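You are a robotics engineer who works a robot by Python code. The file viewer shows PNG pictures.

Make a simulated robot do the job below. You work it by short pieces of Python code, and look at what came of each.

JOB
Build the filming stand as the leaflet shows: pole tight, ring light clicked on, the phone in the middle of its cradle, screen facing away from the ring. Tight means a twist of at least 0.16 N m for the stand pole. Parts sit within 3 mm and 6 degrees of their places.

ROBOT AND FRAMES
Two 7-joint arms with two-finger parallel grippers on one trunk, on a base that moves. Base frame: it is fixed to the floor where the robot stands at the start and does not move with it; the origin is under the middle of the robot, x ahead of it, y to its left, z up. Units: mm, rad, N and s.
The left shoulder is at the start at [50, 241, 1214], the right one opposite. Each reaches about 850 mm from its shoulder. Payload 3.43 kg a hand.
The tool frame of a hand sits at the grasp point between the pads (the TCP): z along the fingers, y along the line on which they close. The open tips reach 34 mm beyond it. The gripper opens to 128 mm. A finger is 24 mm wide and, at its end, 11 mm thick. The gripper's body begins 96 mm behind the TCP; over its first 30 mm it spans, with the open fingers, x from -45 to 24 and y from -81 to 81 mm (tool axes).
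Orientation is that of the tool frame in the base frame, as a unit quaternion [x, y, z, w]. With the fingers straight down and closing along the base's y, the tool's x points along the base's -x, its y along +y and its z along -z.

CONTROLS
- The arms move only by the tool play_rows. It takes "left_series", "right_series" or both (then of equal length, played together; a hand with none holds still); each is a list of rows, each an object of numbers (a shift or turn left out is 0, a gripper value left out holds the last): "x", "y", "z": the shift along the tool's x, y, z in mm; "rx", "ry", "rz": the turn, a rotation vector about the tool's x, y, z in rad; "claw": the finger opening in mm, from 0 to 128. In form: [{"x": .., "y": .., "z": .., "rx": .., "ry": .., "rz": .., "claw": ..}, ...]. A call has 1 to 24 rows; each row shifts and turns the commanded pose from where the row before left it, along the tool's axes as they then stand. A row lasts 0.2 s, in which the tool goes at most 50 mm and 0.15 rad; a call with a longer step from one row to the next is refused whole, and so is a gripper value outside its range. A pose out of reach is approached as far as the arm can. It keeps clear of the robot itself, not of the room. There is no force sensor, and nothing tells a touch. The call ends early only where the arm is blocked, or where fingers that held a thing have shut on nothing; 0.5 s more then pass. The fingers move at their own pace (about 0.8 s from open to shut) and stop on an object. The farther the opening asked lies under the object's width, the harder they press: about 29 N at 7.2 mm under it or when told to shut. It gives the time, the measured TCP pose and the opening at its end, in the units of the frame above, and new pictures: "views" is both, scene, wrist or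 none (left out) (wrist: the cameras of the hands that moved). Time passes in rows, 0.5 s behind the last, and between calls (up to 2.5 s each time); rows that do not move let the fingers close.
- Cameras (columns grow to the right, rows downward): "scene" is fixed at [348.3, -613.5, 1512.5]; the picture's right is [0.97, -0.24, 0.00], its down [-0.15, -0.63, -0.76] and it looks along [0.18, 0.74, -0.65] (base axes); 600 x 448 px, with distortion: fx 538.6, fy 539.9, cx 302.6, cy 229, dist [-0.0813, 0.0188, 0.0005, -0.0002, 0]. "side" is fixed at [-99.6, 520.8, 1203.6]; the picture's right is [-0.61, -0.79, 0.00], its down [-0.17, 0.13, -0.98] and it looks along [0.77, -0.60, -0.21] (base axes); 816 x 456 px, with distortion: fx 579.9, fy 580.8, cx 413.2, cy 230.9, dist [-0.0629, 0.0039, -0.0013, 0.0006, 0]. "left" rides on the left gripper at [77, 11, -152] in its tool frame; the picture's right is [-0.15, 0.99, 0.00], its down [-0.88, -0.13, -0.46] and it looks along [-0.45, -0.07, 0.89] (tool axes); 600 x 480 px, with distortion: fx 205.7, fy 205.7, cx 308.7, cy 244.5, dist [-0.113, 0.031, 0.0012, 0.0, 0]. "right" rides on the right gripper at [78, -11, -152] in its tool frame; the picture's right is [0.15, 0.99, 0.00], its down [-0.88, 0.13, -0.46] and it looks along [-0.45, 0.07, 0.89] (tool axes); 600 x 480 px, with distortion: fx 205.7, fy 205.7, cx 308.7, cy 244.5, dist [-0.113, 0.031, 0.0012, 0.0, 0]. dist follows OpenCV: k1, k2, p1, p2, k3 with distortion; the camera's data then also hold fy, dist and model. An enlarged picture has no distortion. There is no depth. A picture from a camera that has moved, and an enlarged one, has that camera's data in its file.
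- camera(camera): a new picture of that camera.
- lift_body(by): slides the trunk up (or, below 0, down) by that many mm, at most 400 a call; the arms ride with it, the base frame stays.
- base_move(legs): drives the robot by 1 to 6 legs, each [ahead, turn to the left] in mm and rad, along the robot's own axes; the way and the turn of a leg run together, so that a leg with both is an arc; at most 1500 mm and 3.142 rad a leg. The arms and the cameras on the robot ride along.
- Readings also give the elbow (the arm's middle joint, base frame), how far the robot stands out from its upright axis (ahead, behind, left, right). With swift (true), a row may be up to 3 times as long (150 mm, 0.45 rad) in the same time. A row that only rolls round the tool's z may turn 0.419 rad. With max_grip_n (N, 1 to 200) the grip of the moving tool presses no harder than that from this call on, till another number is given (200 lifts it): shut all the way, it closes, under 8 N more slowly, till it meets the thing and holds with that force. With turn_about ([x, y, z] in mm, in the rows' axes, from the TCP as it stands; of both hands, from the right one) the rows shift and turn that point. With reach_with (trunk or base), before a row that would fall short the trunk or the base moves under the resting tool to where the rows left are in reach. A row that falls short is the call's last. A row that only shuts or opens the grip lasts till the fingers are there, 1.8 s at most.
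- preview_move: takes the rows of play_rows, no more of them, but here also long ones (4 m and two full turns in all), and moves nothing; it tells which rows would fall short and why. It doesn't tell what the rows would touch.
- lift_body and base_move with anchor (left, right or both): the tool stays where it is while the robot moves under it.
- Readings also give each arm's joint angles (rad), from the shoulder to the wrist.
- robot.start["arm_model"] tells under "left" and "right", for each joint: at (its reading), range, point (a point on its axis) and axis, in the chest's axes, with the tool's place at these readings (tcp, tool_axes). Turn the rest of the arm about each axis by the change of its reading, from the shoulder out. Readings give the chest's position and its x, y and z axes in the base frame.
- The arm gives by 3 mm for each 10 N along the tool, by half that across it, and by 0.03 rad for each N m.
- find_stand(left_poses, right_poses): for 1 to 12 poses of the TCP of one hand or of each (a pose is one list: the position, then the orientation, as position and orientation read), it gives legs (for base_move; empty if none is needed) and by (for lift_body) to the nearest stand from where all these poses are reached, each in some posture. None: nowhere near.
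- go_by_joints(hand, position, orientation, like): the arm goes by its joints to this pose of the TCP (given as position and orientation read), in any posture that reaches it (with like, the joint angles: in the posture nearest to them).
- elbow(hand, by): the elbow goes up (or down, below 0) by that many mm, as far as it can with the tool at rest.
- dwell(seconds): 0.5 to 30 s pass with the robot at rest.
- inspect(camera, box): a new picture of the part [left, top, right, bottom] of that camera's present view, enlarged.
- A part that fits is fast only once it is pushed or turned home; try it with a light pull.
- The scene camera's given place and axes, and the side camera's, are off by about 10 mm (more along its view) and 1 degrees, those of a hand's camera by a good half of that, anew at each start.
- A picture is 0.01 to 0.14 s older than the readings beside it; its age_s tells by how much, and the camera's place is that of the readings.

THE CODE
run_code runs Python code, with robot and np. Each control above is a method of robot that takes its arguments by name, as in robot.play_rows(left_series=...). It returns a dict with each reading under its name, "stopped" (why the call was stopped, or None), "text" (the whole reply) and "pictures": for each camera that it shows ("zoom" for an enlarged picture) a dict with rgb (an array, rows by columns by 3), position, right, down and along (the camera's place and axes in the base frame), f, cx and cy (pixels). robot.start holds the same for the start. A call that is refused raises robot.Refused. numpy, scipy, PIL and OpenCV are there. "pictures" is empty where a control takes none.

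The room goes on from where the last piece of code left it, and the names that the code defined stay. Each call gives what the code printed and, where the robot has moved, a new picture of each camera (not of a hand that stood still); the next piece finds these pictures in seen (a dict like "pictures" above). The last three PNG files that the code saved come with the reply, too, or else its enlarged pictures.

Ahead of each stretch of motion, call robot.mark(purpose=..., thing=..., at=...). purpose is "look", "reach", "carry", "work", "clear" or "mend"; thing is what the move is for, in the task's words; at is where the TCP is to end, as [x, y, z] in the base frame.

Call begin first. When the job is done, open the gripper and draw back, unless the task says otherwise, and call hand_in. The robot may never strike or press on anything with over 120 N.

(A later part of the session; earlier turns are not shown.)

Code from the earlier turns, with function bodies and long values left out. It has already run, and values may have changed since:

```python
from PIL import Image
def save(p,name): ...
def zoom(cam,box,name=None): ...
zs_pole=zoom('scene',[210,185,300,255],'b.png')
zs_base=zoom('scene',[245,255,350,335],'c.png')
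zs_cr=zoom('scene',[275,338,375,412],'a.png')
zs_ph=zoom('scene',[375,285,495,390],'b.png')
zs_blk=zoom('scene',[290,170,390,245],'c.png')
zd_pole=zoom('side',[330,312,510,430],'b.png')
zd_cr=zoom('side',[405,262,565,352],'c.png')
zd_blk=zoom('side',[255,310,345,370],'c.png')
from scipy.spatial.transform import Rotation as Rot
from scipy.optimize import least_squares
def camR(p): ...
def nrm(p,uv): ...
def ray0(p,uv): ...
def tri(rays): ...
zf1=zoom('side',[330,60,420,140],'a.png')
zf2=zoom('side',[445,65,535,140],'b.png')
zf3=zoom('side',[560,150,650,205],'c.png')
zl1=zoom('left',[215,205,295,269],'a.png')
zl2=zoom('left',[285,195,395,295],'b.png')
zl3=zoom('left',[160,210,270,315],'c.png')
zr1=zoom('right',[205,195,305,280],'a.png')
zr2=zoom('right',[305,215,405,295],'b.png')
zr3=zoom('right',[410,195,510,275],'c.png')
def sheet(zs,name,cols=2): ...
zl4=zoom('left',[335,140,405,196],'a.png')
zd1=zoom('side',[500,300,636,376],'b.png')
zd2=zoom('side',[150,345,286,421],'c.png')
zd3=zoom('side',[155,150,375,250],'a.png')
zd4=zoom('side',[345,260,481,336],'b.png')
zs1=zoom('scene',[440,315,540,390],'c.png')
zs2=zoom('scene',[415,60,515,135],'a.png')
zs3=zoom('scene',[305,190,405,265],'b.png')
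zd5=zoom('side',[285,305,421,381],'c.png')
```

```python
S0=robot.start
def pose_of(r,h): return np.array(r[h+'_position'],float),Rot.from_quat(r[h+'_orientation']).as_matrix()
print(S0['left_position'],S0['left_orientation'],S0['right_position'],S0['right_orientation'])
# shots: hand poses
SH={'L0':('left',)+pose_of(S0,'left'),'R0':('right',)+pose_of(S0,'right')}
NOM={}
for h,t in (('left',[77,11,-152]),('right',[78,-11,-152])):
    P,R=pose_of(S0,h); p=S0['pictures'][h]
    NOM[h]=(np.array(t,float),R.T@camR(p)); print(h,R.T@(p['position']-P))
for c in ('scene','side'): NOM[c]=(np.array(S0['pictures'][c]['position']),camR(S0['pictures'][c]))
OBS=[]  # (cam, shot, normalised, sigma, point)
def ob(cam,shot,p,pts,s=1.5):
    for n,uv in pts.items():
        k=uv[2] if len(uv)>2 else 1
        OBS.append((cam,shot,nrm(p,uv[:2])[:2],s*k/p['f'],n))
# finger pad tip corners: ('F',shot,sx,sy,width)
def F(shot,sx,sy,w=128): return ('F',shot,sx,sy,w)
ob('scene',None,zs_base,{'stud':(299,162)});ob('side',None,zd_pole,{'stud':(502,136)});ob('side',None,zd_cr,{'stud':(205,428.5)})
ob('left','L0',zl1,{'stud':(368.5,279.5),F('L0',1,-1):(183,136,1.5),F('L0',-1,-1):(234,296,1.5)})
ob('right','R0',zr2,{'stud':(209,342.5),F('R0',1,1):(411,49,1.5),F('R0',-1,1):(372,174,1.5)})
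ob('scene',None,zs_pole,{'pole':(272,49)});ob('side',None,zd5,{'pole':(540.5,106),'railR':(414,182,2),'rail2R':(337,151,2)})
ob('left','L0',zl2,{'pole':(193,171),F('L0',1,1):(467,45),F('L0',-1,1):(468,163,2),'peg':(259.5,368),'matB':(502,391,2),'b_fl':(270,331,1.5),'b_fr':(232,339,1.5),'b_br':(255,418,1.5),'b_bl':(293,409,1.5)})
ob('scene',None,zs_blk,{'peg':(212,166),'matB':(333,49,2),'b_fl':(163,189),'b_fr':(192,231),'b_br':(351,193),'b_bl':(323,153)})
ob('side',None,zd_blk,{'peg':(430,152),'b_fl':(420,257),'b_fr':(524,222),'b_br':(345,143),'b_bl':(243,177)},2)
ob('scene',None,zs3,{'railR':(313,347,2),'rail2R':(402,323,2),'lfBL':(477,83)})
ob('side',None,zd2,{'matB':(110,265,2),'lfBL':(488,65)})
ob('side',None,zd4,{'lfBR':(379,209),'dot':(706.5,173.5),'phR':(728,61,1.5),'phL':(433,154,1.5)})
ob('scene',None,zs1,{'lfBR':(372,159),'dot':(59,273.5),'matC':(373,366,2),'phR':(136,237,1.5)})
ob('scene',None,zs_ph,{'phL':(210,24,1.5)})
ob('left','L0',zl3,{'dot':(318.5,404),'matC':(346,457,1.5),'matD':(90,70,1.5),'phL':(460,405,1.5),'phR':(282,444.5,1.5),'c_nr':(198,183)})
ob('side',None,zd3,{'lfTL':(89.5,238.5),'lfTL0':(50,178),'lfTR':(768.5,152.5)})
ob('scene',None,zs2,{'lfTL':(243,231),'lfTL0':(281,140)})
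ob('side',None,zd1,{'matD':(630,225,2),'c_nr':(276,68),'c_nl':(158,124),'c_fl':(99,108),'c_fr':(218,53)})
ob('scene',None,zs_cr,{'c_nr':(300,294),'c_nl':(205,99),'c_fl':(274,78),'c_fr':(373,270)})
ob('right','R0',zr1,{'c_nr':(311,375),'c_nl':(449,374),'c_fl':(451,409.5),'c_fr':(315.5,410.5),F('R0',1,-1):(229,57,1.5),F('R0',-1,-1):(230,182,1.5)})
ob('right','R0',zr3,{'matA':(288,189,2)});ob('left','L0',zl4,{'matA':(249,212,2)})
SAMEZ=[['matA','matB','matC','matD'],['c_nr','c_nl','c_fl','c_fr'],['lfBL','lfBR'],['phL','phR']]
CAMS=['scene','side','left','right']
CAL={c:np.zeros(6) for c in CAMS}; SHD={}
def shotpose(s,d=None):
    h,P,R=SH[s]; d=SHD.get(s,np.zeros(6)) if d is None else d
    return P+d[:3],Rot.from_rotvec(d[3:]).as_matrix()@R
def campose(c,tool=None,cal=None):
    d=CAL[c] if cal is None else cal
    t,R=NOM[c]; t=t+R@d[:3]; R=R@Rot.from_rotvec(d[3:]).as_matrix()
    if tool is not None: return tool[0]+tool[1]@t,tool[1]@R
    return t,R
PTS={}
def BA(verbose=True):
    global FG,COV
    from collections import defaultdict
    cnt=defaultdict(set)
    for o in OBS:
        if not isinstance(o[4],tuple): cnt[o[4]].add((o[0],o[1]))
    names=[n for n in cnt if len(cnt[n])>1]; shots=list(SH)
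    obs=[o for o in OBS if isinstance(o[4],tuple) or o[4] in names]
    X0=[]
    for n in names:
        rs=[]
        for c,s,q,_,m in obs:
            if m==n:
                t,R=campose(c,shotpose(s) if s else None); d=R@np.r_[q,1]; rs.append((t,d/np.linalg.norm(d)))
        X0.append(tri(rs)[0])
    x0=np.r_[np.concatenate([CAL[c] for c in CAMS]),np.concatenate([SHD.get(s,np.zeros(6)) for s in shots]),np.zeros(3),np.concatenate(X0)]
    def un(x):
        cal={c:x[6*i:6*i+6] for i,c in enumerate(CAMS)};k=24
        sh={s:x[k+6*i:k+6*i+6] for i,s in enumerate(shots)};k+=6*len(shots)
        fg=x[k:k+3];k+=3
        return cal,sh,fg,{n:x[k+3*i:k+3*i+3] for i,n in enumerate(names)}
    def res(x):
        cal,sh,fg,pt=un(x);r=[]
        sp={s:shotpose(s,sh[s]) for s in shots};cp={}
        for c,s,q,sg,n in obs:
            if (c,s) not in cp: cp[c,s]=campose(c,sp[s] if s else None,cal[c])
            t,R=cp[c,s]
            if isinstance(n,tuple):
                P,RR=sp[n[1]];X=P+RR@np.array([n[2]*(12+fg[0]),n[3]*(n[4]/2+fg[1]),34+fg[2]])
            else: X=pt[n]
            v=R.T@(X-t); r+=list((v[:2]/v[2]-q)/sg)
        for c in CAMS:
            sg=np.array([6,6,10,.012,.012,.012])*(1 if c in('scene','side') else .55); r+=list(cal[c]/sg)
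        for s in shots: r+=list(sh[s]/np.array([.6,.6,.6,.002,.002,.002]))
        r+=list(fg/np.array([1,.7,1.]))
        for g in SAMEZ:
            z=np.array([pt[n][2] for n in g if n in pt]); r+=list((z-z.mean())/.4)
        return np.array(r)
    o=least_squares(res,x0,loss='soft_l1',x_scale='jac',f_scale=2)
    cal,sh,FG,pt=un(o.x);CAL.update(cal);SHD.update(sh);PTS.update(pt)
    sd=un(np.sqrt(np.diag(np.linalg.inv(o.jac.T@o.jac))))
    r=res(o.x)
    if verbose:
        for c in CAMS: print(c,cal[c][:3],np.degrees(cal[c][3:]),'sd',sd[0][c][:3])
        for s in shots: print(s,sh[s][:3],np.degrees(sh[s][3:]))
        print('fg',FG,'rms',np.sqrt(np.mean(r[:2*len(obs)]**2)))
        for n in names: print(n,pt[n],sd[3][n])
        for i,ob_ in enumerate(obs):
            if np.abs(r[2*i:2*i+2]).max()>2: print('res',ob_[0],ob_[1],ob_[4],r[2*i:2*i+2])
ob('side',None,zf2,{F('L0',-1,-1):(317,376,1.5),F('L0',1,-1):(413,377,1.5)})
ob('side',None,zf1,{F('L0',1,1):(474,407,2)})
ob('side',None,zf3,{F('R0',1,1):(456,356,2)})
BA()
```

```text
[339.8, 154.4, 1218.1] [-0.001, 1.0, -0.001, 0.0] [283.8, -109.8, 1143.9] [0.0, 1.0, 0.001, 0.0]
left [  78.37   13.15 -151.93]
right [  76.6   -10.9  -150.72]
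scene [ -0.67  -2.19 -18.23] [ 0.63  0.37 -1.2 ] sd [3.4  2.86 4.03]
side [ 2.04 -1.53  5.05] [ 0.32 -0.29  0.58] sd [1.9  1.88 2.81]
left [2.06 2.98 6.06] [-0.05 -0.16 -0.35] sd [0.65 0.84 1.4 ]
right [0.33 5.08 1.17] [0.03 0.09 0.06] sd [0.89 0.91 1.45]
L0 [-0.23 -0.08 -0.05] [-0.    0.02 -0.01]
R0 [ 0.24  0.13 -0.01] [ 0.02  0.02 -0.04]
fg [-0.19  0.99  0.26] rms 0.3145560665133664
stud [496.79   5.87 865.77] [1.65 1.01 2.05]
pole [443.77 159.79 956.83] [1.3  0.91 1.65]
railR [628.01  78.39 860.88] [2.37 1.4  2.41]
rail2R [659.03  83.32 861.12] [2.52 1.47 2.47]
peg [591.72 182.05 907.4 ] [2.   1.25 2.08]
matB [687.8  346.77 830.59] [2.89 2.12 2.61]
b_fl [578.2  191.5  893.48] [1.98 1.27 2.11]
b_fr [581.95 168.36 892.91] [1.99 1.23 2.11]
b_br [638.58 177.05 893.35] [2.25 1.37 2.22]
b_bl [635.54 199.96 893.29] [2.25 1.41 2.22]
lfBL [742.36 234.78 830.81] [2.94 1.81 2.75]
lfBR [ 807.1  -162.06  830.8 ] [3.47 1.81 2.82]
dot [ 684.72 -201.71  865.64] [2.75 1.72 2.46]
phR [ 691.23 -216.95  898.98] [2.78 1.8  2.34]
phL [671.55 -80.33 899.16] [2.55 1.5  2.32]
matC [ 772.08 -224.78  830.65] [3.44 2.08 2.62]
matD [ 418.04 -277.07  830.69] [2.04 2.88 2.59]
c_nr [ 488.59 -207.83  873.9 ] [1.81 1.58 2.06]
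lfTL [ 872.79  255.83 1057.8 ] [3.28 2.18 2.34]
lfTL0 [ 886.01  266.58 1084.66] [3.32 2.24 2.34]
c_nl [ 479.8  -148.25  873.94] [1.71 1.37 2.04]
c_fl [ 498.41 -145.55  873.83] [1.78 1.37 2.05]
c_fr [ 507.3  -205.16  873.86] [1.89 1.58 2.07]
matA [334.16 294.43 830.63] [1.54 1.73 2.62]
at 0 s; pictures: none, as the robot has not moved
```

```python
def ray(c,p,uv,tool=None):
    t,R=campose(c,tool); d=R@nrm(p,uv); return t,d/np.linalg.norm(d)
def proj(c,p,X,tool=None):
    t,R=campose(c,tool); v=(np.atleast_2d(X)-t)@R; q=v[:,:2]/v[:,2:]
    if p.get('dist') is not None:
        k1,k2,p1,p2,k3=p['dist'];x,y=q.T;r2=x*x+y*y;g=1+k1*r2+k2*r2**2
        q=np.c_[x*g+2*p1*x*y+p2*(r2+2*x*x),y*g+p1*(r2+2*y*y)+2*p2*x*y]
    return q*np.array([p['f'],p.get('fy',p['f'])])+np.array([p['cx'],p['cy']])
def onplane(r,P,n):
    o,d=r; return o+d*np.dot(np.array(P)-o,n)/np.dot(d,n)
def axis_pt(c,p,uv,A,tool=None):
    # point on the vertical plane through axis A facing the camera: (lateral offset, z)
    o,d=ray(c,p,uv,tool); n=np.r_[A[:2]-o[:2],0]; n/=np.linalg.norm(n)
    X=onplane((o,d),A,n); return np.dot(X-A,[n[1],-n[0],0]),X[2]
th=np.radians(8.4);U=np.array([np.cos(th),np.sin(th),0]);V=np.array([-np.sin(th),np.cos(th),0]);Z=np.array([0,0,1.])
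zm=PTS['matA'][2]
def show_axis(c,p,A,d,tool=None):
    for n,uv in d.items():
        a=axis_pt(c,p,uv,A,tool);print(n,round(a[0],1),round(a[1],1),round(a[1]-zm,1))
show_axis('side',zd5,PTS['pole'],{'spigL':(514,150),'spigR':(569,150),'shL':(498,177),'shR':(588,177)})
show_axis('side',zd_pole,PTS['pole'],{'slvL':(205,295),'slvR':(285,295),'botL':(208,410),'botR':(286,410)})
show_axis('side',zd_pole,PTS['stud'],{'studL':(494,165),'studR':(510,165),'rimL':(306,200),'rimR':(700,200)})
show_axis('scene',zs_base,PTS['stud'],{'studL':(288,189),'studR':(309,189),'rimL':(58,218),'rimR':(538,222)})
# ring front face
for n,uv in {'bl':(300,243)}.items(): print(onplane(ray('side',zd_blk,uv),PTS['b_fl'],V)@np.array([U,V,Z]).T)
for n in ['b_fl','b_fr','b_br','b_bl','peg','railR','rail2R','stud','pole','c_nr','c_nl','c_fl','c_fr','phL','phR','dot','matA','matB','matC','matD']: print(n,PTS[n]@np.array([U,V,Z]).T-[0,0,zm])
zd_r2=zoom('side',[205,210,360,370],'a.png')
zs_r2=zoom('scene',[305,112,390,232],'b.png')
zf4=zoom('side',[310,0,430,140],'c.png')
```

```text
spigL -5.5 947.7 117.0
spigR 5.5 947.2 116.6
shL -8.9 942.0 111.4
shR 9.2 941.3 110.6
slvL -12.6 871.8 41.2
slvR 12.9 870.6 40.0
botL -12.7 831.5 0.9
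botR 12.4 830.2 -0.5
studL -3.0 853.9 23.3
studR 3.1 854.0 23.4
rimL -75.4 838.5 7.9
rimR 75.4 840.6 10.0
studL -3.3 853.8 23.2
studR 3.2 854.0 23.4
rimL -75.0 838.9 8.3
rimR 74.9 841.2 10.6
[639.43 104.98 885.03]
b_fl [599.97 104.98  62.85]
b_fr [600.31  81.54  62.27]
b_br [657.59  81.86  62.71]
b_bl [657.93 104.97  62.65]
peg [611.96  93.65  76.77]
railR [632.72 -14.19  30.25]
rail2R [664.13 -13.84  30.49]
stud [492.31 -66.76  35.14]
pole [462.35  93.25 126.19]
c_nr [ 452.99 -276.97   43.27]
c_nl [ 452.99 -216.75   43.31]
c_fl [ 471.8  -216.79   43.2 ]
c_fr [ 471.89 -277.06   43.23]
phL [ 652.61 -177.58   68.53]
phR [ 652.12 -315.6    68.35]
dot [ 647.91 -299.57   35.  ]
matA [373.59 242.46   0.  ]
matB [731.08 242.57  -0.04]
matC [ 730.96 -335.16    0.02]
matD [ 373.08 -335.17    0.05]
at 0 s; pictures: a.png, b.png, c.png
```

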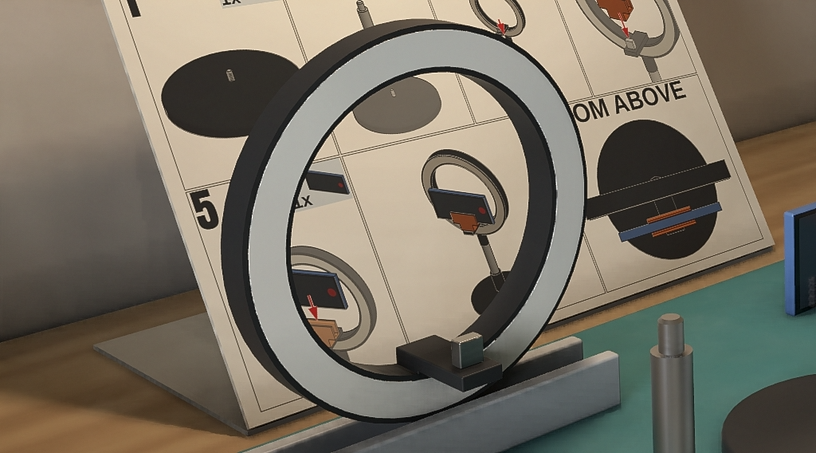

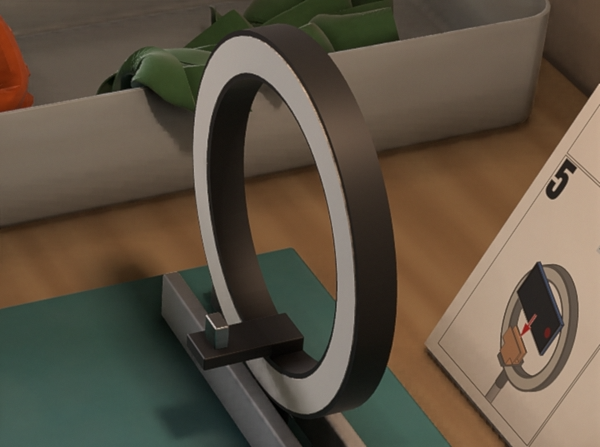

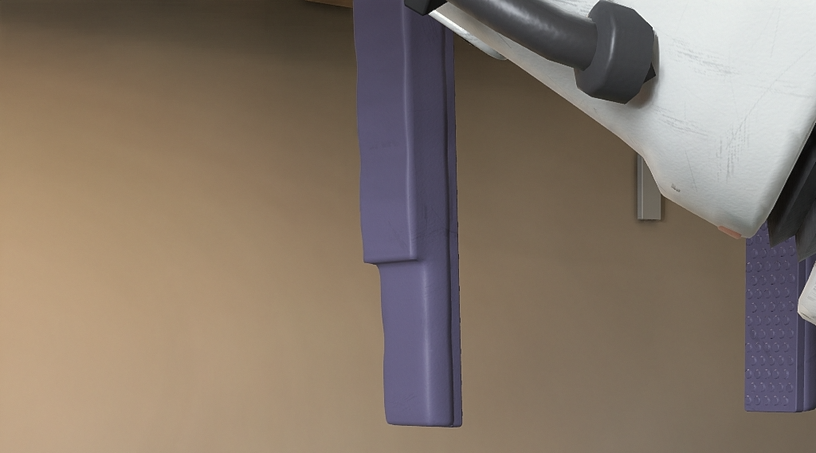

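```python
TM=np.array([U,V,Z]).T
def T(X): return np.asarray(X)@TM-np.array([0,0,zm])
def W(u,v,h): return u*U+v*V+(h+zm)*Z
for c,p,pts in (('side',zd_r2,[(440,25),(588,170),(380,423),(243,260),(447,70),(549,190),(385,379),(290,250)]),('scene',zs_r2,[(245,30),(352,300),(307,418),(193,165),(246,75),(208,175),(300,375),(334,280)])):
    for uv in pts:
        q=T(onplane(ray(c,p,uv),W(638.4,0,0),U)); print(c,q,np.hypot(q[1]-93.3,q[2]-125))
print('back',[T(onplane(ray('scene',zs_r2,uv),W(658.4,0,0),U)) for uv in [(397,280),(288,24)]])
# cradle end face at v=-216.8 ; socket
for n,uv in {'top_n':(158,124),'top_n_in':(150,124),'ch_n':(143,132),'floor_n':(142,196),'floor_f':(111,188),'ch_f':(112,122),'top_f_in':(106,110),'bot_n':(156,212),'bot_f':(98,195)}.items(): print(n,T(onplane(ray('side',zd1,uv),W(0,-216.8,0),V)))
for uv in [(125,236),(184,253),(243,220),(198,246),(229,228)]: print(T(onplane(ray('side',zd1,uv),W(0,0,0),Z)))
print('peg');
for uv in [(391,223),(414,235),(474,212)]: print(T(onplane(ray('side',zd_blk,uv),W(0,0,62.7),Z)))
print('phone rail',[T(onplane(ray('side',zd4,uv),W(0,0,0),Z)) for uv in [(508,363),(715,277),(426,370),(445,375)]],T(onplane(ray('side',zd4,(508,299)),W(640,0,0),U)))
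P,R=shotpose('L0')
for uv in [(462,426),(451,426),(432,426),(418,261),(411,261),(405,20),(363,263)]:
    print(uv,R.T@(onplane(ray('side',zf4,uv),P+R@[12,0,0],R[:,0])-P),R.T@(onplane(ray('side',zf4,uv),P+R@[-12,0,0],R[:,0])-P))
```

```text
side [638.4   81.3  227.42] 103.11925924683472
side [638.4   -7.37 135.31] 101.19698770448983
side [638.4  128.71  35.31] 96.42780788920705
side [638.4  192.79 135.76] 100.07060644094321
side [638.4   78.68 204.54] 80.87466283110524
side [638.4   19.31 130.05] 74.16713393731371
side [638.4  124.34  56.99] 74.75884182826518
side [638.4  169.5  134.64] 76.80250787176806
scene [638.4  136.46 219.09] 103.51718393977733
scene [638.4    2.3  145.15] 93.20011638095951
scene [638.4   34.69  48.58] 96.30939617807044
scene [638.4  191.56 108.52] 99.63287625882207
scene [638.4  132.07 196.19] 81.06338482069174
scene [638.4  171.22 114.12] 78.67816151813611
scene [638.4   46.47  67.99] 73.77871518915536
scene [638.4   21.43 143.99] 74.33659399304739
back [array([658.4 ,  -2.83, 155.27]), array([658.4 , 129.42, 222.39])]
top_n [ 452.74 -216.8    43.42]
top_n_in [ 455.26 -216.8    42.77]
ch_n [ 457.39 -216.8    39.93]
floor_n [ 457.1  -216.8    21.56]
floor_f [ 467.1  -216.8    21.16]
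ch_f [ 467.38 -216.8    40.24]
top_f_in [ 469.42 -216.8    43.19]
bot_n [ 452.5  -216.8    18.19]
bot_f [ 471.25 -216.8    17.98]
[ 473.42 -234.12    0.  ]
[ 454.68 -235.01    0.  ]
[ 455.33 -266.37    0.  ]
[ 454.51 -241.81    0.  ]
[ 455.11 -258.68    0.  ]
peg
[617.75  99.05  62.7 ]
[609.86  99.48  62.7 ]
[610.66  85.44  62.7 ]
phone rail [array([ 643.24, -199.75,    0.  ]), array([ 645.91, -301.79,    0.  ]), array([ 657.48, -178.87,    0.  ]), array([ 650.43, -179.71,    0.  ])] [ 640.   -196.36   22.  ]
(462, 426) [12.   65.08 34.01] [-12.    48.23  35.18]
(451, 426) [12.   68.77 33.89] [-12.    52.13  35.04]
(432, 426) [12.   75.08 33.67] [-12.    58.79  34.81]
(418, 261) [12.   78.23 -9.91] [-12.    62.13 -11.24]
(411, 261) [12.   80.47 -9.88] [-12.    64.49 -11.2 ]
(405, 20) [ 12.    80.3  -70.48] [-12.    64.31 -75.23]
(363, 263) [12.   95.53 -9.11] [-12.    80.41 -10.38]
at 0 s; pictures: none, as the robot has not moved
```

```python
from scipy.spatial.transform import Slerp
RD=np.diag([-1.,1,-1])
def Rz(a): return Rot.from_rotvec([0,0,a]).as_matrix()
def ori(yaw,tilt=0): return Rz(yaw)@Rot.from_rotvec([0,-tilt,0]).as_matrix()@RD   # tilt>0: fingers lean toward yaw direction
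CMD={'left':(shotpose('L0')[0].copy(),RD.copy()),'right':(shotpose('R0')[0].copy(),RD.copy())}
CLAW={'left':128,'right':128}; LOG=[]; LAST=S0
def path(h,vias,R1=None,claw=None,vmax=40,wmax=.13,rnd=40,rot_end=1.,rot_start=0.,nmin=2,start=None,claw_end=.8):
    P0,R0=CMD[h] if start is None else start; R1=R0 if R1 is None else R1
    K=[P0]+[np.array(v,float) for v in vias]; pts=[K[0]]
    for i in range(1,len(K)-1):
        a,b=K[i-1]-K[i],K[i+1]-K[i];la,lb=np.linalg.norm(a),np.linalg.norm(b)
        A=K[i]+a/la*min(rnd,la*.5);B=K[i]+b/lb*min(rnd,lb*.5)
        pts+=[(1-t)**2*A+2*t*(1-t)*K[i]+t*t*B for t in np.linspace(0,1,12)]
    pts=np.array(pts+[K[-1]]);s=np.r_[0,np.cumsum(np.linalg.norm(np.diff(pts,axis=0),axis=1)+1e-9)]
    rv=Rot.from_matrix(R0.T@R1).as_rotvec()
    for n in range(nmin,200):
        t=(np.arange(n)+.5)/n; v=np.minimum(1,np.minimum(t/.22,(1-t)/.3)+.08); f=np.cumsum(v)/v.sum()
        fr=np.clip((f-rot_start)/(rot_end-rot_start),0,1)
        if np.diff(np.r_[0,f]).max()*s[-1]<=vmax and np.diff(np.r_[0,fr]).max()*np.linalg.norm(rv)<=wmax: break
    out=[]
    for a,b in zip(f,fr):
        P=np.array([np.interp(a*s[-1],s,pts[:,k]) for k in range(3)])
        out.append((P,R0@Rot.from_rotvec(rv*b).as_matrix(),claw))
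    return out
def rows_of(h,poses,start=None):
    P,R=CMD[h] if start is None else start;rows=[]
    for P1,R1,c in poses:
        d=R.T@(P1-P);r=Rot.from_matrix(R.T@R1).as_rotvec()
        row={k:float(v) for k,v in zip(['x','y','z','rx','ry','rz'],np.r_[d,r]) if abs(v)>1e-7}
        if c is not None: row['claw']=float(c)
        rows.append(row or {'x':0.});P,R=P1,R1
    return rows
def report(r,h):
    P,R=pose_of(r,h);e=P-CMD[h][0];er=Rot.from_matrix(R@CMD[h][1].T).as_rotvec()
    LOG.append((h,r['t'],CMD[h],(P,R),np.array(r[h+'_joint angles'])))
    print(h,'t',r['t'],'stopped',r['stopped'],'P',P,'err',e,'mrad',er*1000,'w',r[h+'_width'],'q',r[h+'_joint angles'],'elbow',r[h+'_elbow'],'chest',r['chest position'])
def play(h,poses,views='none'):
    global LAST
    for i in range(0,len(poses),24):
        ch=poses[i:i+24]
        kw={h+'_series':rows_of(h,ch)}
        r=robot.play_rows(**kw)
        CMD[h]=(ch[-1][0].copy(),ch[-1][1].copy());LAST=r;report(r,h)
        if r['stopped']: print(r['text']);break
    return r
def prev(h,poses):
    st=max(1,int(np.ceil(len(poses)/23)));ps=poses[st-1::st]
    if ps[-1] is not poses[-1]: ps.append(poses[-1])
    r=robot.preview_move(**{h+'_series':rows_of(h,ps)});print(r['text']);return r
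def fk(h,q):
    m=S0['arm_model'][h];Rr=np.eye(3);t=np.zeros(3);pts=[]
    for a,p,ax,qq in zip(m['at'],m['point'],m['axis'],q):
        p=np.array(p);pts.append(Rr@p+t);Q=Rot.from_rotvec(np.array(ax)/np.linalg.norm(ax)*(qq-a)).as_matrix()
        t=t+Rr@(p-Q@p);Rr=Rr@Q
    return Rr@np.array(m['tcp'])+t,Rr@np.array(m['tool_axes']).T,np.array(pts)
# base profile
B=PTS['stud']
o,d=ray('side',zd_pole,(503,280)); n=np.r_[B[:2]-o[:2],0];n/=np.linalg.norm(n)
for uv in [(503,276),(503,283),(503,312)]: print(T(onplane(ray('side',zd_pole,uv),B-n*74.5,n)))
az=np.radians(45);A=np.array([np.cos(az),np.sin(az),0])
R_hold=ori(az,np.radians(45)); print(R_hold)
edge=np.r_[B[:2],zm+16]-A*54
P_hold=edge-R_hold@np.array([12,0,34]); print(P_hold)
pr=path('right',[P_hold+[-25,-25,90],P_hold+[0,0,10]],R_hold,claw=50,rot_end=.85)
print(len(pr));r=prev('right',pr);print(r.keys())
Pp=np.r_[PTS['pole'][:2],zm+92]
pl=path('left',[Pp+[0,0,130],Pp],ori(np.radians(60)),claw=50,rot_end=.6);print(len(pl));prev('left',pl);
```

```text
[443.23 -10.72  15.09]
[443.23 -10.72  12.44]
[443.23 -10.72   1.41]
[[-0.5  -0.71  0.5 ]
 [-0.5   0.71  0.5 ]
 [-0.71  0.   -0.71]]
[447.6  -43.31 879.16]
13
every row is in reach
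dict_keys(['stopped', 'text', 'every row is in reach', 'pictures'])
18
every row is in reach
at 0 s; pictures: scene, side
```

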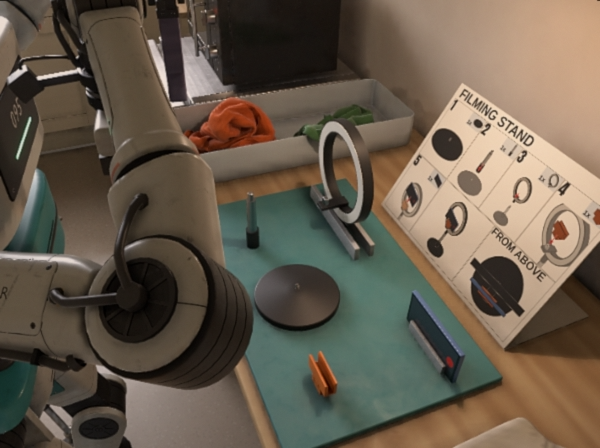

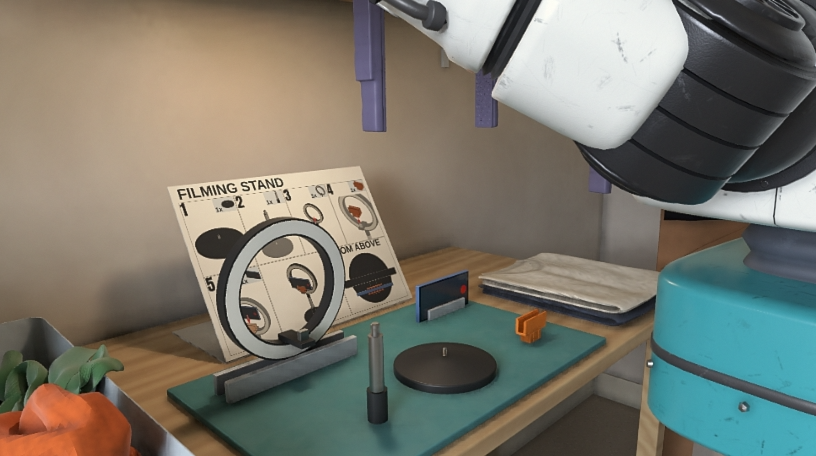

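```python
robot.mark(purpose='reach',thing='stand pole',at=list(map(float,Pp)))
pl=path('left',[Pp+[0,0,170],Pp+[0,0,80]],ori(np.radians(98.4)),claw=50,rot_end=1,wmax=.145,rnd=70)
r=play('left',pl)
SH['L1']=('left',)+pose_of(r,'left')
def zoomat(c,X,half,name=None,tool=None):
    p=S0['pictures'][c];uv=proj(c,p,X,tool)[0];H,Wd=p['rgb'].shape[:2];hh=half*H/Wd
    uv=np.clip(uv,[half,hh],[Wd-half,H-hh])
    return zoom(c,[float(round(v)) for v in (uv[0]-half,uv[1]-hh,uv[0]+half,uv[1]+hh)],name)
a1=zoomat('scene',PTS['pole'],50,'a.png');a2=zoomat('side',PTS['pole'],68,'b.png');a3=zoomat('left',PTS['pole'],55,'c.png',CMD['left'])
```

```text
left t 3.6 stopped None P [ 443.1  159.2 1003.4] err [-0.67 -0.59  0.77] mrad [0.   0.   6.29] w 49.5 q [1.969, 0.634, -1.993, 1.833, 1.84, -1.326, 2.82] elbow [297.5, 408.8, 1310.7] chest [1.4, 0.7, 1213.1]
at 4 s; pictures: scene, left, side, a.png, b.png, c.png
```

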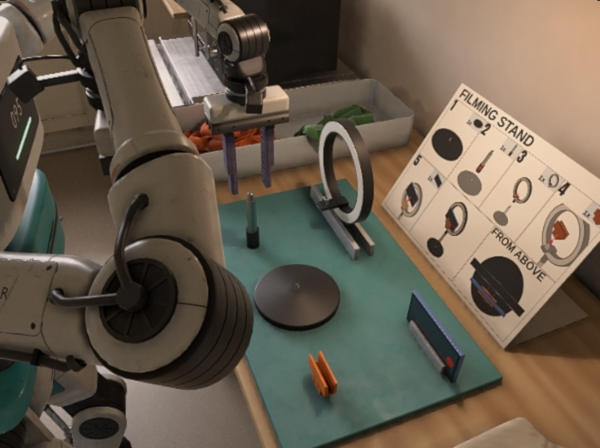

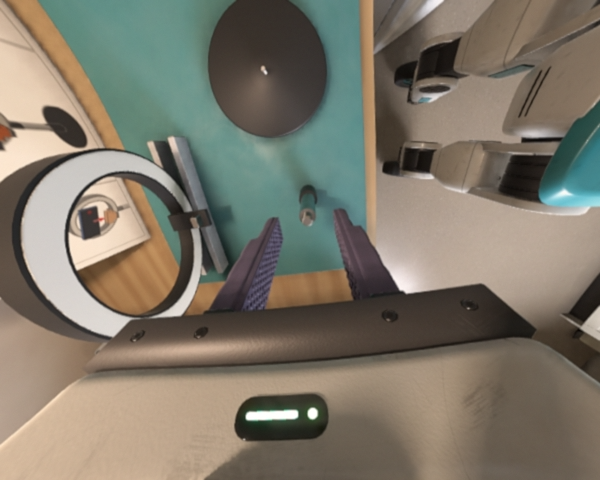

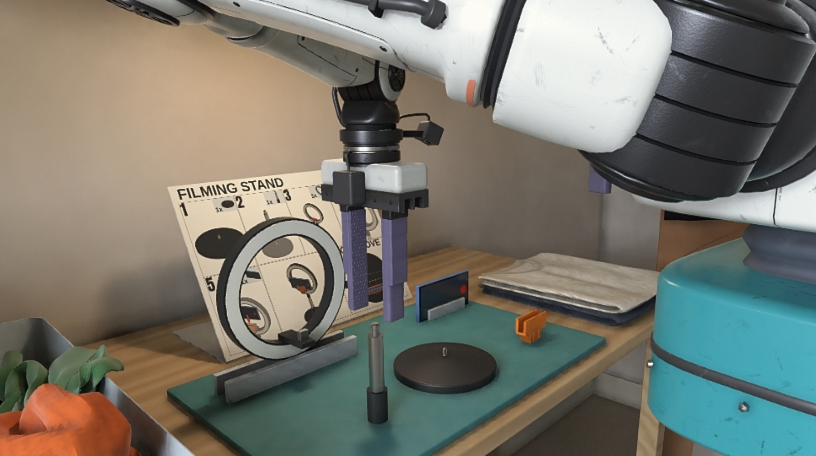

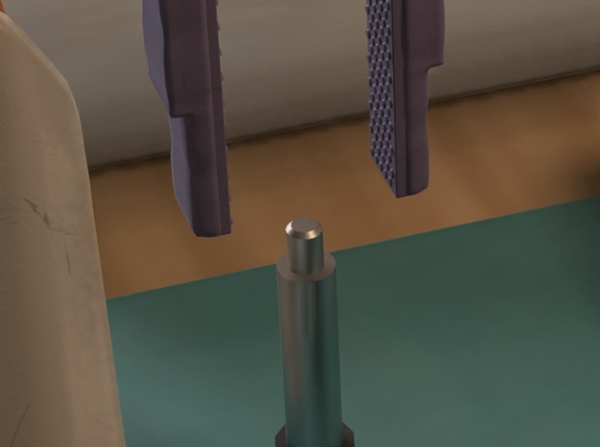

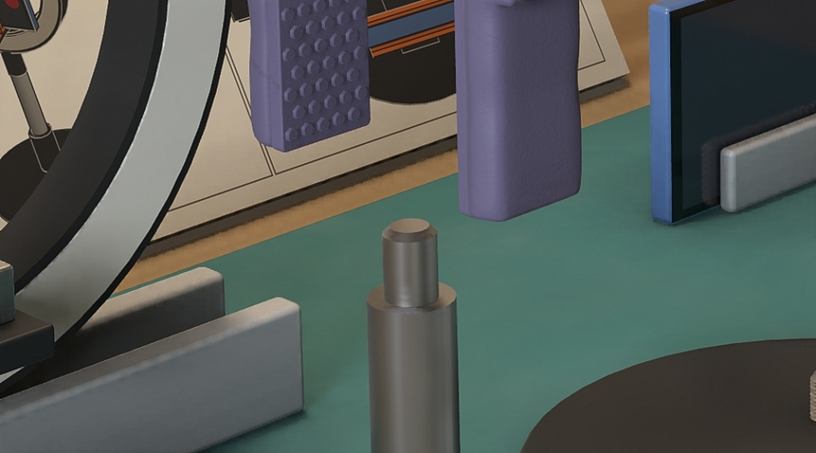

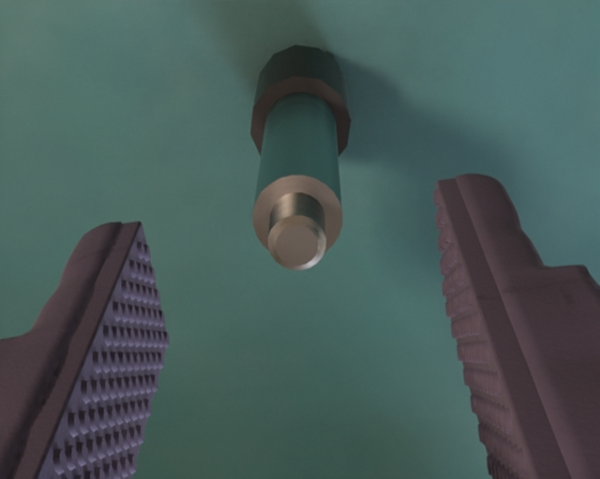

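```python
ob('scene',None,a1,{F('L1',1,1,50):(231,234),F('L1',1,-1,50):(396,197.5),F('L1',-1,-1,50):(371,152,2),'pole':(304,225.5)})
ob('side',None,a2,{F('L1',-1,-1,50):(285,153),F('L1',1,-1,50):(370,124),F('L1',-1,1,50):(458,213),'pole':(409.5,225.5)})
ob('left','L1',a3,{F('L1',1,-1,50):(141,221),F('L1',1,1,50):(437,180),'pole':(296.5,242)})
b1=zoomat('left',PTS['stud'],90,'a.png',CMD['left']);b2=zoomat('left',PTS['peg'],55,'b.png',CMD['left']);b3=zoomat('left',PTS['matA'],50,'c.png',CMD['left'])
P,R=pose_of(r,'left');print(R.T@(b1['position']-P), Rot.from_matrix(camR(b1)@NOM['left'][1].T@R.T).as_rotvec()*1000, r['left_orientation'])
```

```text
[  77.55   11.54 -150.9 ] [ 3.97 -1.83 -1.06] [0.759, -0.651, 0.0, 0.0]
at 4 s; pictures: a.png, b.png, c.png
```

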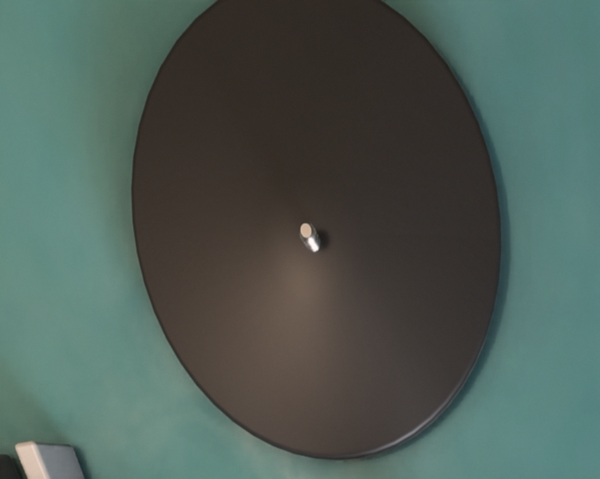

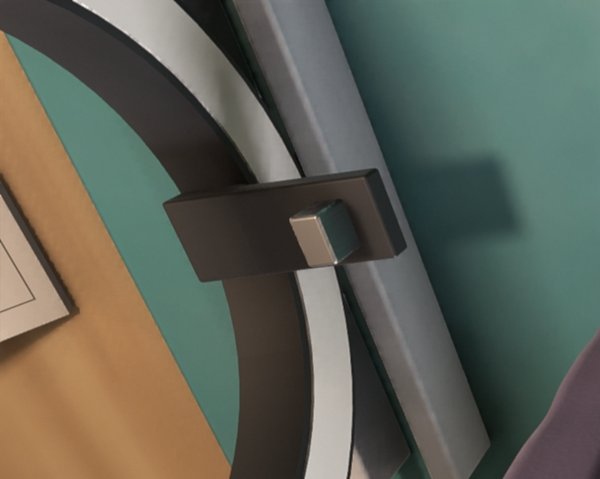

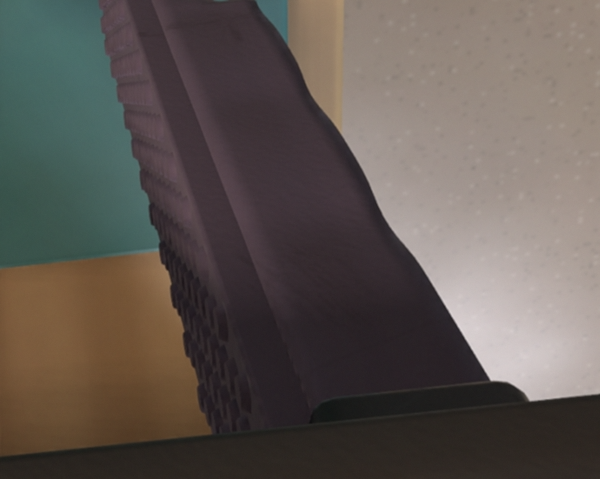

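```python
ob('left','L1',b1,{'stud':(306,230.5),'railR':(25,446,2)})
ob('left','L1',b2,{'peg':(313,240),'b_br':(163,204),'b_bl':(201,283),'b_fr':(365,175),'b_fl':(397,257),'lfBL':(35,299)})
print(Rot.from_matrix((CMD['left'][1].T@camR(b1))@(RD.T@camR(S0['pictures']['left'])).T).as_rotvec()*1000, CMD['left'][1].T@(b1['position']-CMD['left'][0]))
Pk,Rk,_=fk('left',r['left_joint angles']);print(Pk+[0,0,1213.3],Rot.from_matrix(Rk@CMD['left'][1].T).as_rotvec()*1000)
def fuse(r,h,wp=.6,wr=.35):
    P,R=pose_of(r,h);Pc,Rc=CMD[h]
    return Pc+wp*(P-Pc),Rot.from_rotvec(wr*Rot.from_matrix(R@Rc.T).as_rotvec()).as_matrix()@Rc
SH['L1']=('left',)+fuse(r,'left')
BA()
P,R=shotpose('L1');print(P,R.T@(PTS['pole']-P))
```

```text
[ 0.4  -3.65 -3.22] [  78.11   11.8  -151.67]
[ 443.57  158.93 1002.95] [1.01 0.3  4.91]
scene [ -2.41  -3.55 -18.23] [ 0.54  0.46 -1.15] sd [2.86 2.41 2.71]
side [ 1.57 -1.94  4.97] [ 0.28 -0.26  0.57] sd [1.52 1.62 1.57]
left [1.96 2.96 6.85] [-0.06 -0.14 -0.4 ] sd [0.42 0.64 1.08]
right [0.2  5.12 2.04] [0.07 0.12 0.08] sd [0.76 0.79 1.13]
L0 [-0.33  0.07 -0.04] [ 0.    0.04 -0.09]
R0 [ 0.28  0.23 -0.06] [ 0.03  0.02 -0.05]
L1 [ 0.06 -0.27  0.03] [ 0.03 -0.01  0.12]
fg [-0.26  0.71  0.26] rms 0.3703650110697696
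stud [496.49   6.08 865.63] [0.76 0.64 1.3 ]
pole [443.77 159.84 956.64] [0.55 0.52 1.13]
railR [627.98  78.1  860.6 ] [1.19 0.96 1.57]
rail2R [659.    83.3  860.81] [1.33 1.09 1.62]
peg [591.91 181.81 907.05] [0.84 0.72 1.33]
matB [688.21 346.68 830.12] [1.56 1.22 1.63]
b_fl [578.28 191.54 893.24] [0.83 0.72 1.33]
b_fr [582.04 168.37 892.66] [0.83 0.71 1.34]
b_br [638.61 177.   893.01] [0.96 0.79 1.4 ]
b_bl [635.46 200.03 892.99] [0.96 0.81 1.39]
lfBL [742.84 234.55 830.32] [1.31 1.06 1.65]
lfBR [ 807.   -162.19  830.32] [1.72 1.25 1.73]
dot [ 684.39 -201.62  865.31] [1.43 1.15 1.59]
phR [ 690.88 -216.82  898.68] [1.51 1.23 1.55]
phL [671.3  -80.25 898.87] [1.35 1.09 1.53]
matC [ 771.91 -224.83  830.18] [1.92 1.51 1.67]
matD [ 417.91 -277.15  830.23] [1.59 2.22 1.66]
c_nr [ 488.07 -207.43  873.78] [1.06 1.02 1.35]
lfTL [ 873.09  255.64 1057.4 ] [1.57 1.37 1.58]
lfTL0 [ 886.32  266.39 1084.26] [1.6  1.41 1.58]
c_nl [ 479.32 -147.91  873.83] [0.96 0.91 1.33]
c_fl [ 497.94 -145.23  873.71] [0.99 0.9  1.34]
c_fr [ 506.76 -204.79  873.72] [1.09 1.03 1.36]
matA [334.36 294.46 830.18] [1.03 1.24 1.68]
[ 443.43  159.17 1003.12] [-0.59 -0.42 46.48]
at 4 s; pictures: none, as the robot has not moved
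```

```python
zm=PTS['matA'][2]
Pg=Pp+[.3,.5,0]
robot.mark(purpose='reach',thing='stand pole',at=list(map(float,Pg)))
pl=path('left',[Pg],vmax=25)
pl.append((pl[-1][0],pl[-1][1],0))
r=play('left',pl)
def fkerr(r,h):
    Pk,Rk,_=fk(h,r[h+'_joint angles']);print('fk err',Pk+[0,0,r['chest position'][2]]-CMD[h][0],Rot.from_matrix(Rk@CMD[h][1].T).as_rotvec()*1000)
fkerr(r,'left')
a1=zoom('scene',[210,185,300,255],'a.png');a2=zoom('side',[330,312,510,430],'b.png');a3=zoomat('left',Pg,55,'c.png',CMD['left'])
```

```text
left t 6.1 stopped None P [443.2 159.7 922.3] err [-0.87 -0.59 -0.33] mrad [0.   0.   3.46] w 17.0 q [1.834, 0.602, -2.091, 1.82, 1.702, -1.168, 2.855] elbow [309.7, 403.6, 1272.6] chest [1.3, 0.8, 1213.4]
fk err [-0.35  0.25 -1.56] [2.35 0.25 3.33]
at 6 s; pictures: scene, left, side, a.png, b.png, c.png
```

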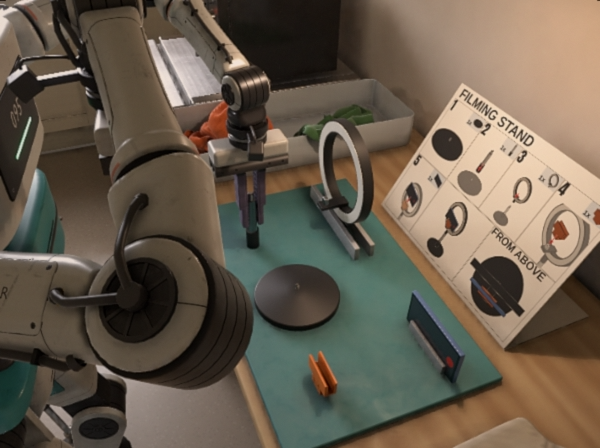

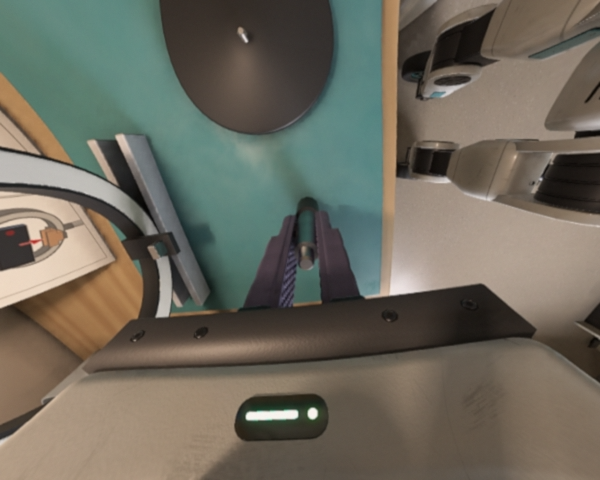

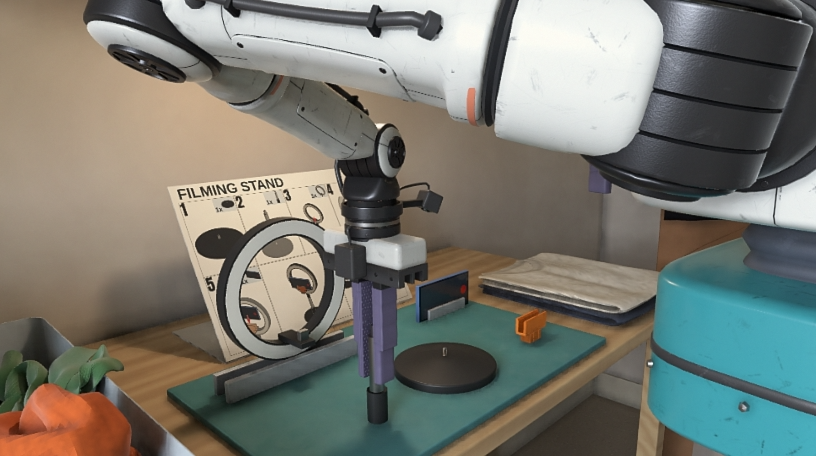

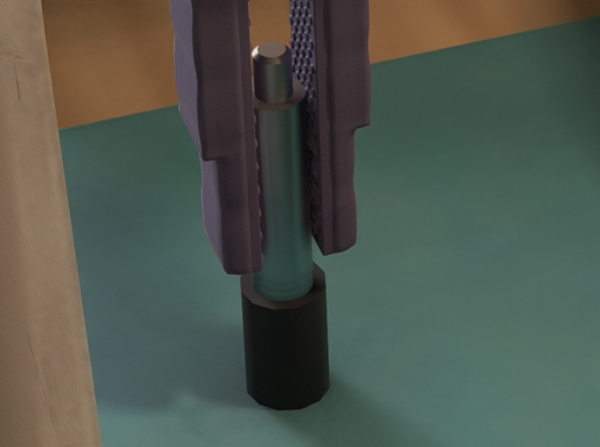

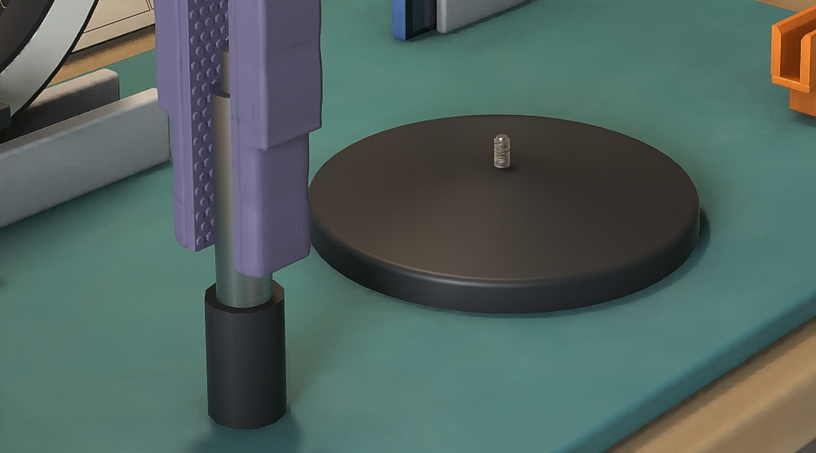

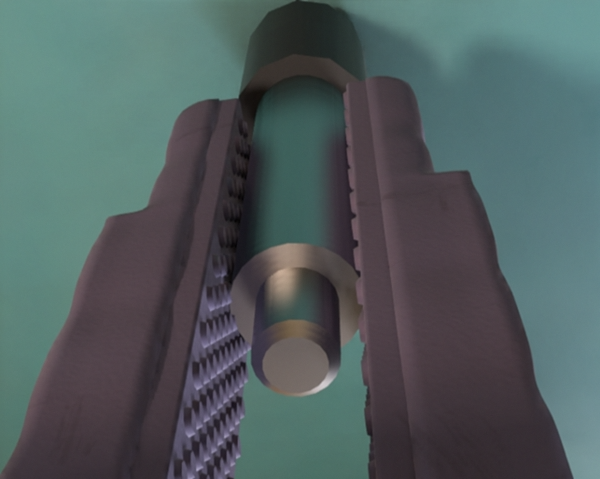

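```python
SH['L2']=('left',)+fuse(r,'left')
ob('scene',None,a1,{F('L2',1,1,17):(262,271),F('L2',1,-1,17):(323,255.5),'pole2':(271,50)})
ob('side',None,a2,{F('L2',-1,-1,17):(196,252),F('L2',-1,1,17):(235,271)})
ob('left','L2',a3,{F('L2',1,-1,17):(240,98),F('L2',1,1,17):(344,82),'pole2':(295.5,365)})
pole_in_hand0=a3
I3=(np.zeros(3),np.eye(3))
print('pole top in tool',onplane(ray('left',a3,(295.5,365),I3),[0,0,-34.3],Z))
B=PTS['stud']
Pov=Pg+np.r_[B[:2]-PTS['pole'][:2],40]
robot.mark(purpose='carry',thing='stand pole',at=list(map(float,Pov)))
pl=path('left',[Pg+[0,0,58],Pov+[0,0,18],Pov],ori(np.radians(95)),vmax=28,rnd=30,rot_start=.2)
r=play('left',pl);fkerr(r,'left')
a1=zoom('scene',[246,240,346,315],'a.png');a2=zoom('side',[377,300,513,376],'b.png');a3=zoomat('left',Pov,55,'c.png',CMD['left'])
```

```text
pole top in tool [ -0.12  -0.28 -34.3 ]
left t 8.8 stopped None P [493.8   6.4 962. ] err [-2.99 -0.13 -0.63] mrad [-0.12  2.83 -3.8 ] w 17.0 q [1.789, 0.122, -1.944, 1.333, 1.876, -1.297, 2.784] elbow [353.6, 258.3, 1275.1] chest [0.3, -0.6, 1214.3]
fk err [-1.61 -0.33 -0.03] [-0.08  2.66 -1.28]
at 9 s; pictures: scene, left, side, a.png, b.png, c.png
```

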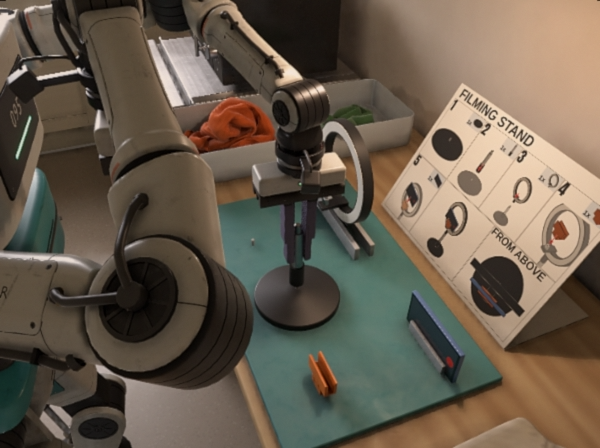

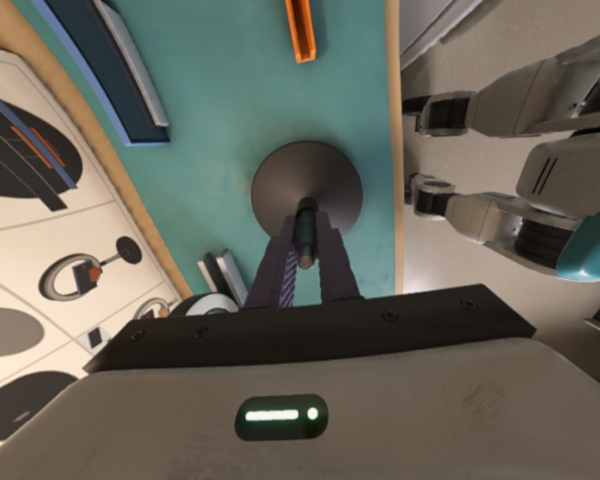

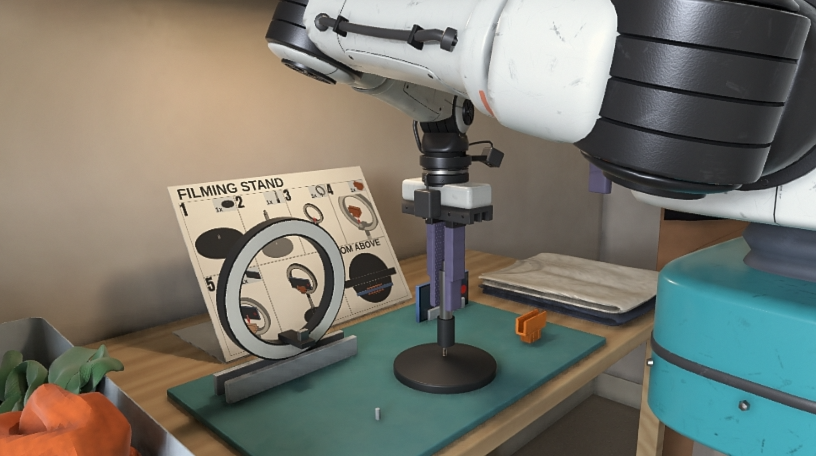

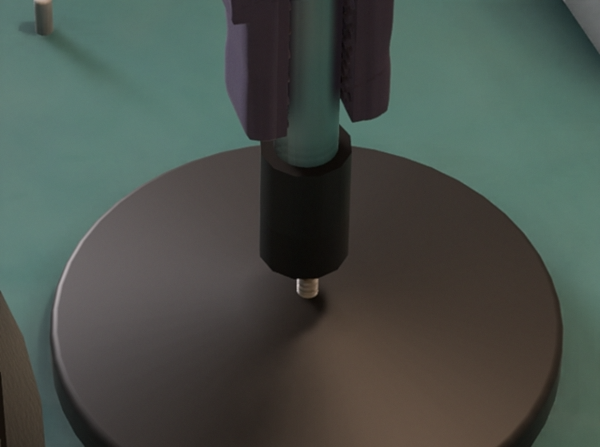

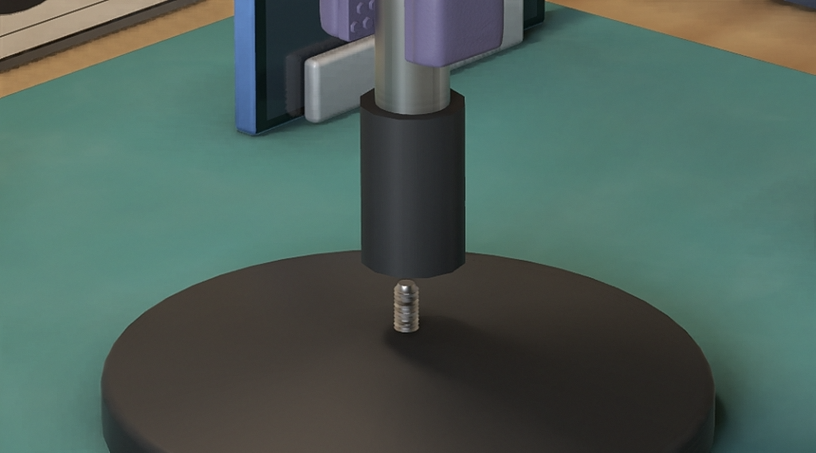

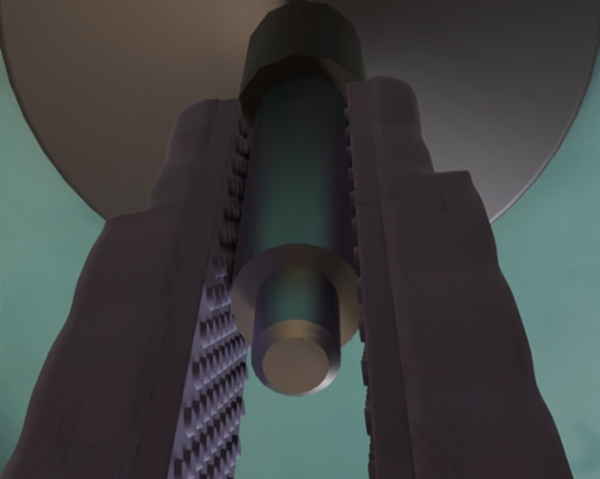

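```python
SH['L3']=('left',)+fuse(r,'left',.7)
ob('scene',None,a1,{F('L3',1,1,17):(287,136),F('L3',1,-1,17):(353,122.5)})
edge=np.r_[B[:2],zm+16.5]-A*52
P_hold=edge-R_hold@np.array([12,0,34])
robot.mark(purpose='reach',thing='stand base',at=list(map(float,P_hold)))
pr=path('right',[P_hold+[-25,-25,90],P_hold+[0,0,7]],R_hold,claw=50,rot_end=.85)
r=play('right',pr);fkerr(r,'right');report(r,'left');fkerr(r,'left')
a1=zoom('scene',[246,250,346,325],'a.png');a2=zoom('side',[400,305,536,381],'b.png');a3=zoomat('right',B,55,'c.png',CMD['right'])
```

```text
right t 11.7 stopped None P [448.5 -41.7 886.7] err [-0.22 -0.01  0.5 ] mrad [0.11 1.52 1.  ] w 49.8 q [1.07, 0.782, -1.592, 2.117, -2.628, 0.829, -2.306] elbow [256.2, -444.4, 1098.5] chest [0.4, 0.6, 1214.2]
fk err [-0.32  1.64  0.38] [0.34 1.   2.4 ]
left t 11.7 stopped None P [494.    6.6 962.3] err [-2.79  0.07 -0.33] mrad [-0.12  2.83 -3.8 ] w 17.0 q [1.792, 0.122, -1.943, 1.333, 1.878, -1.299, 2.784] elbow [353.6, 264.3, 1275.2] chest [0.4, 0.6, 1214.2]
fk err [-1.49 -0.44  1.49] [-0.06  2.14 -0.96]
at 12 s; pictures: scene, right, side, a.png, b.png, c.png
```

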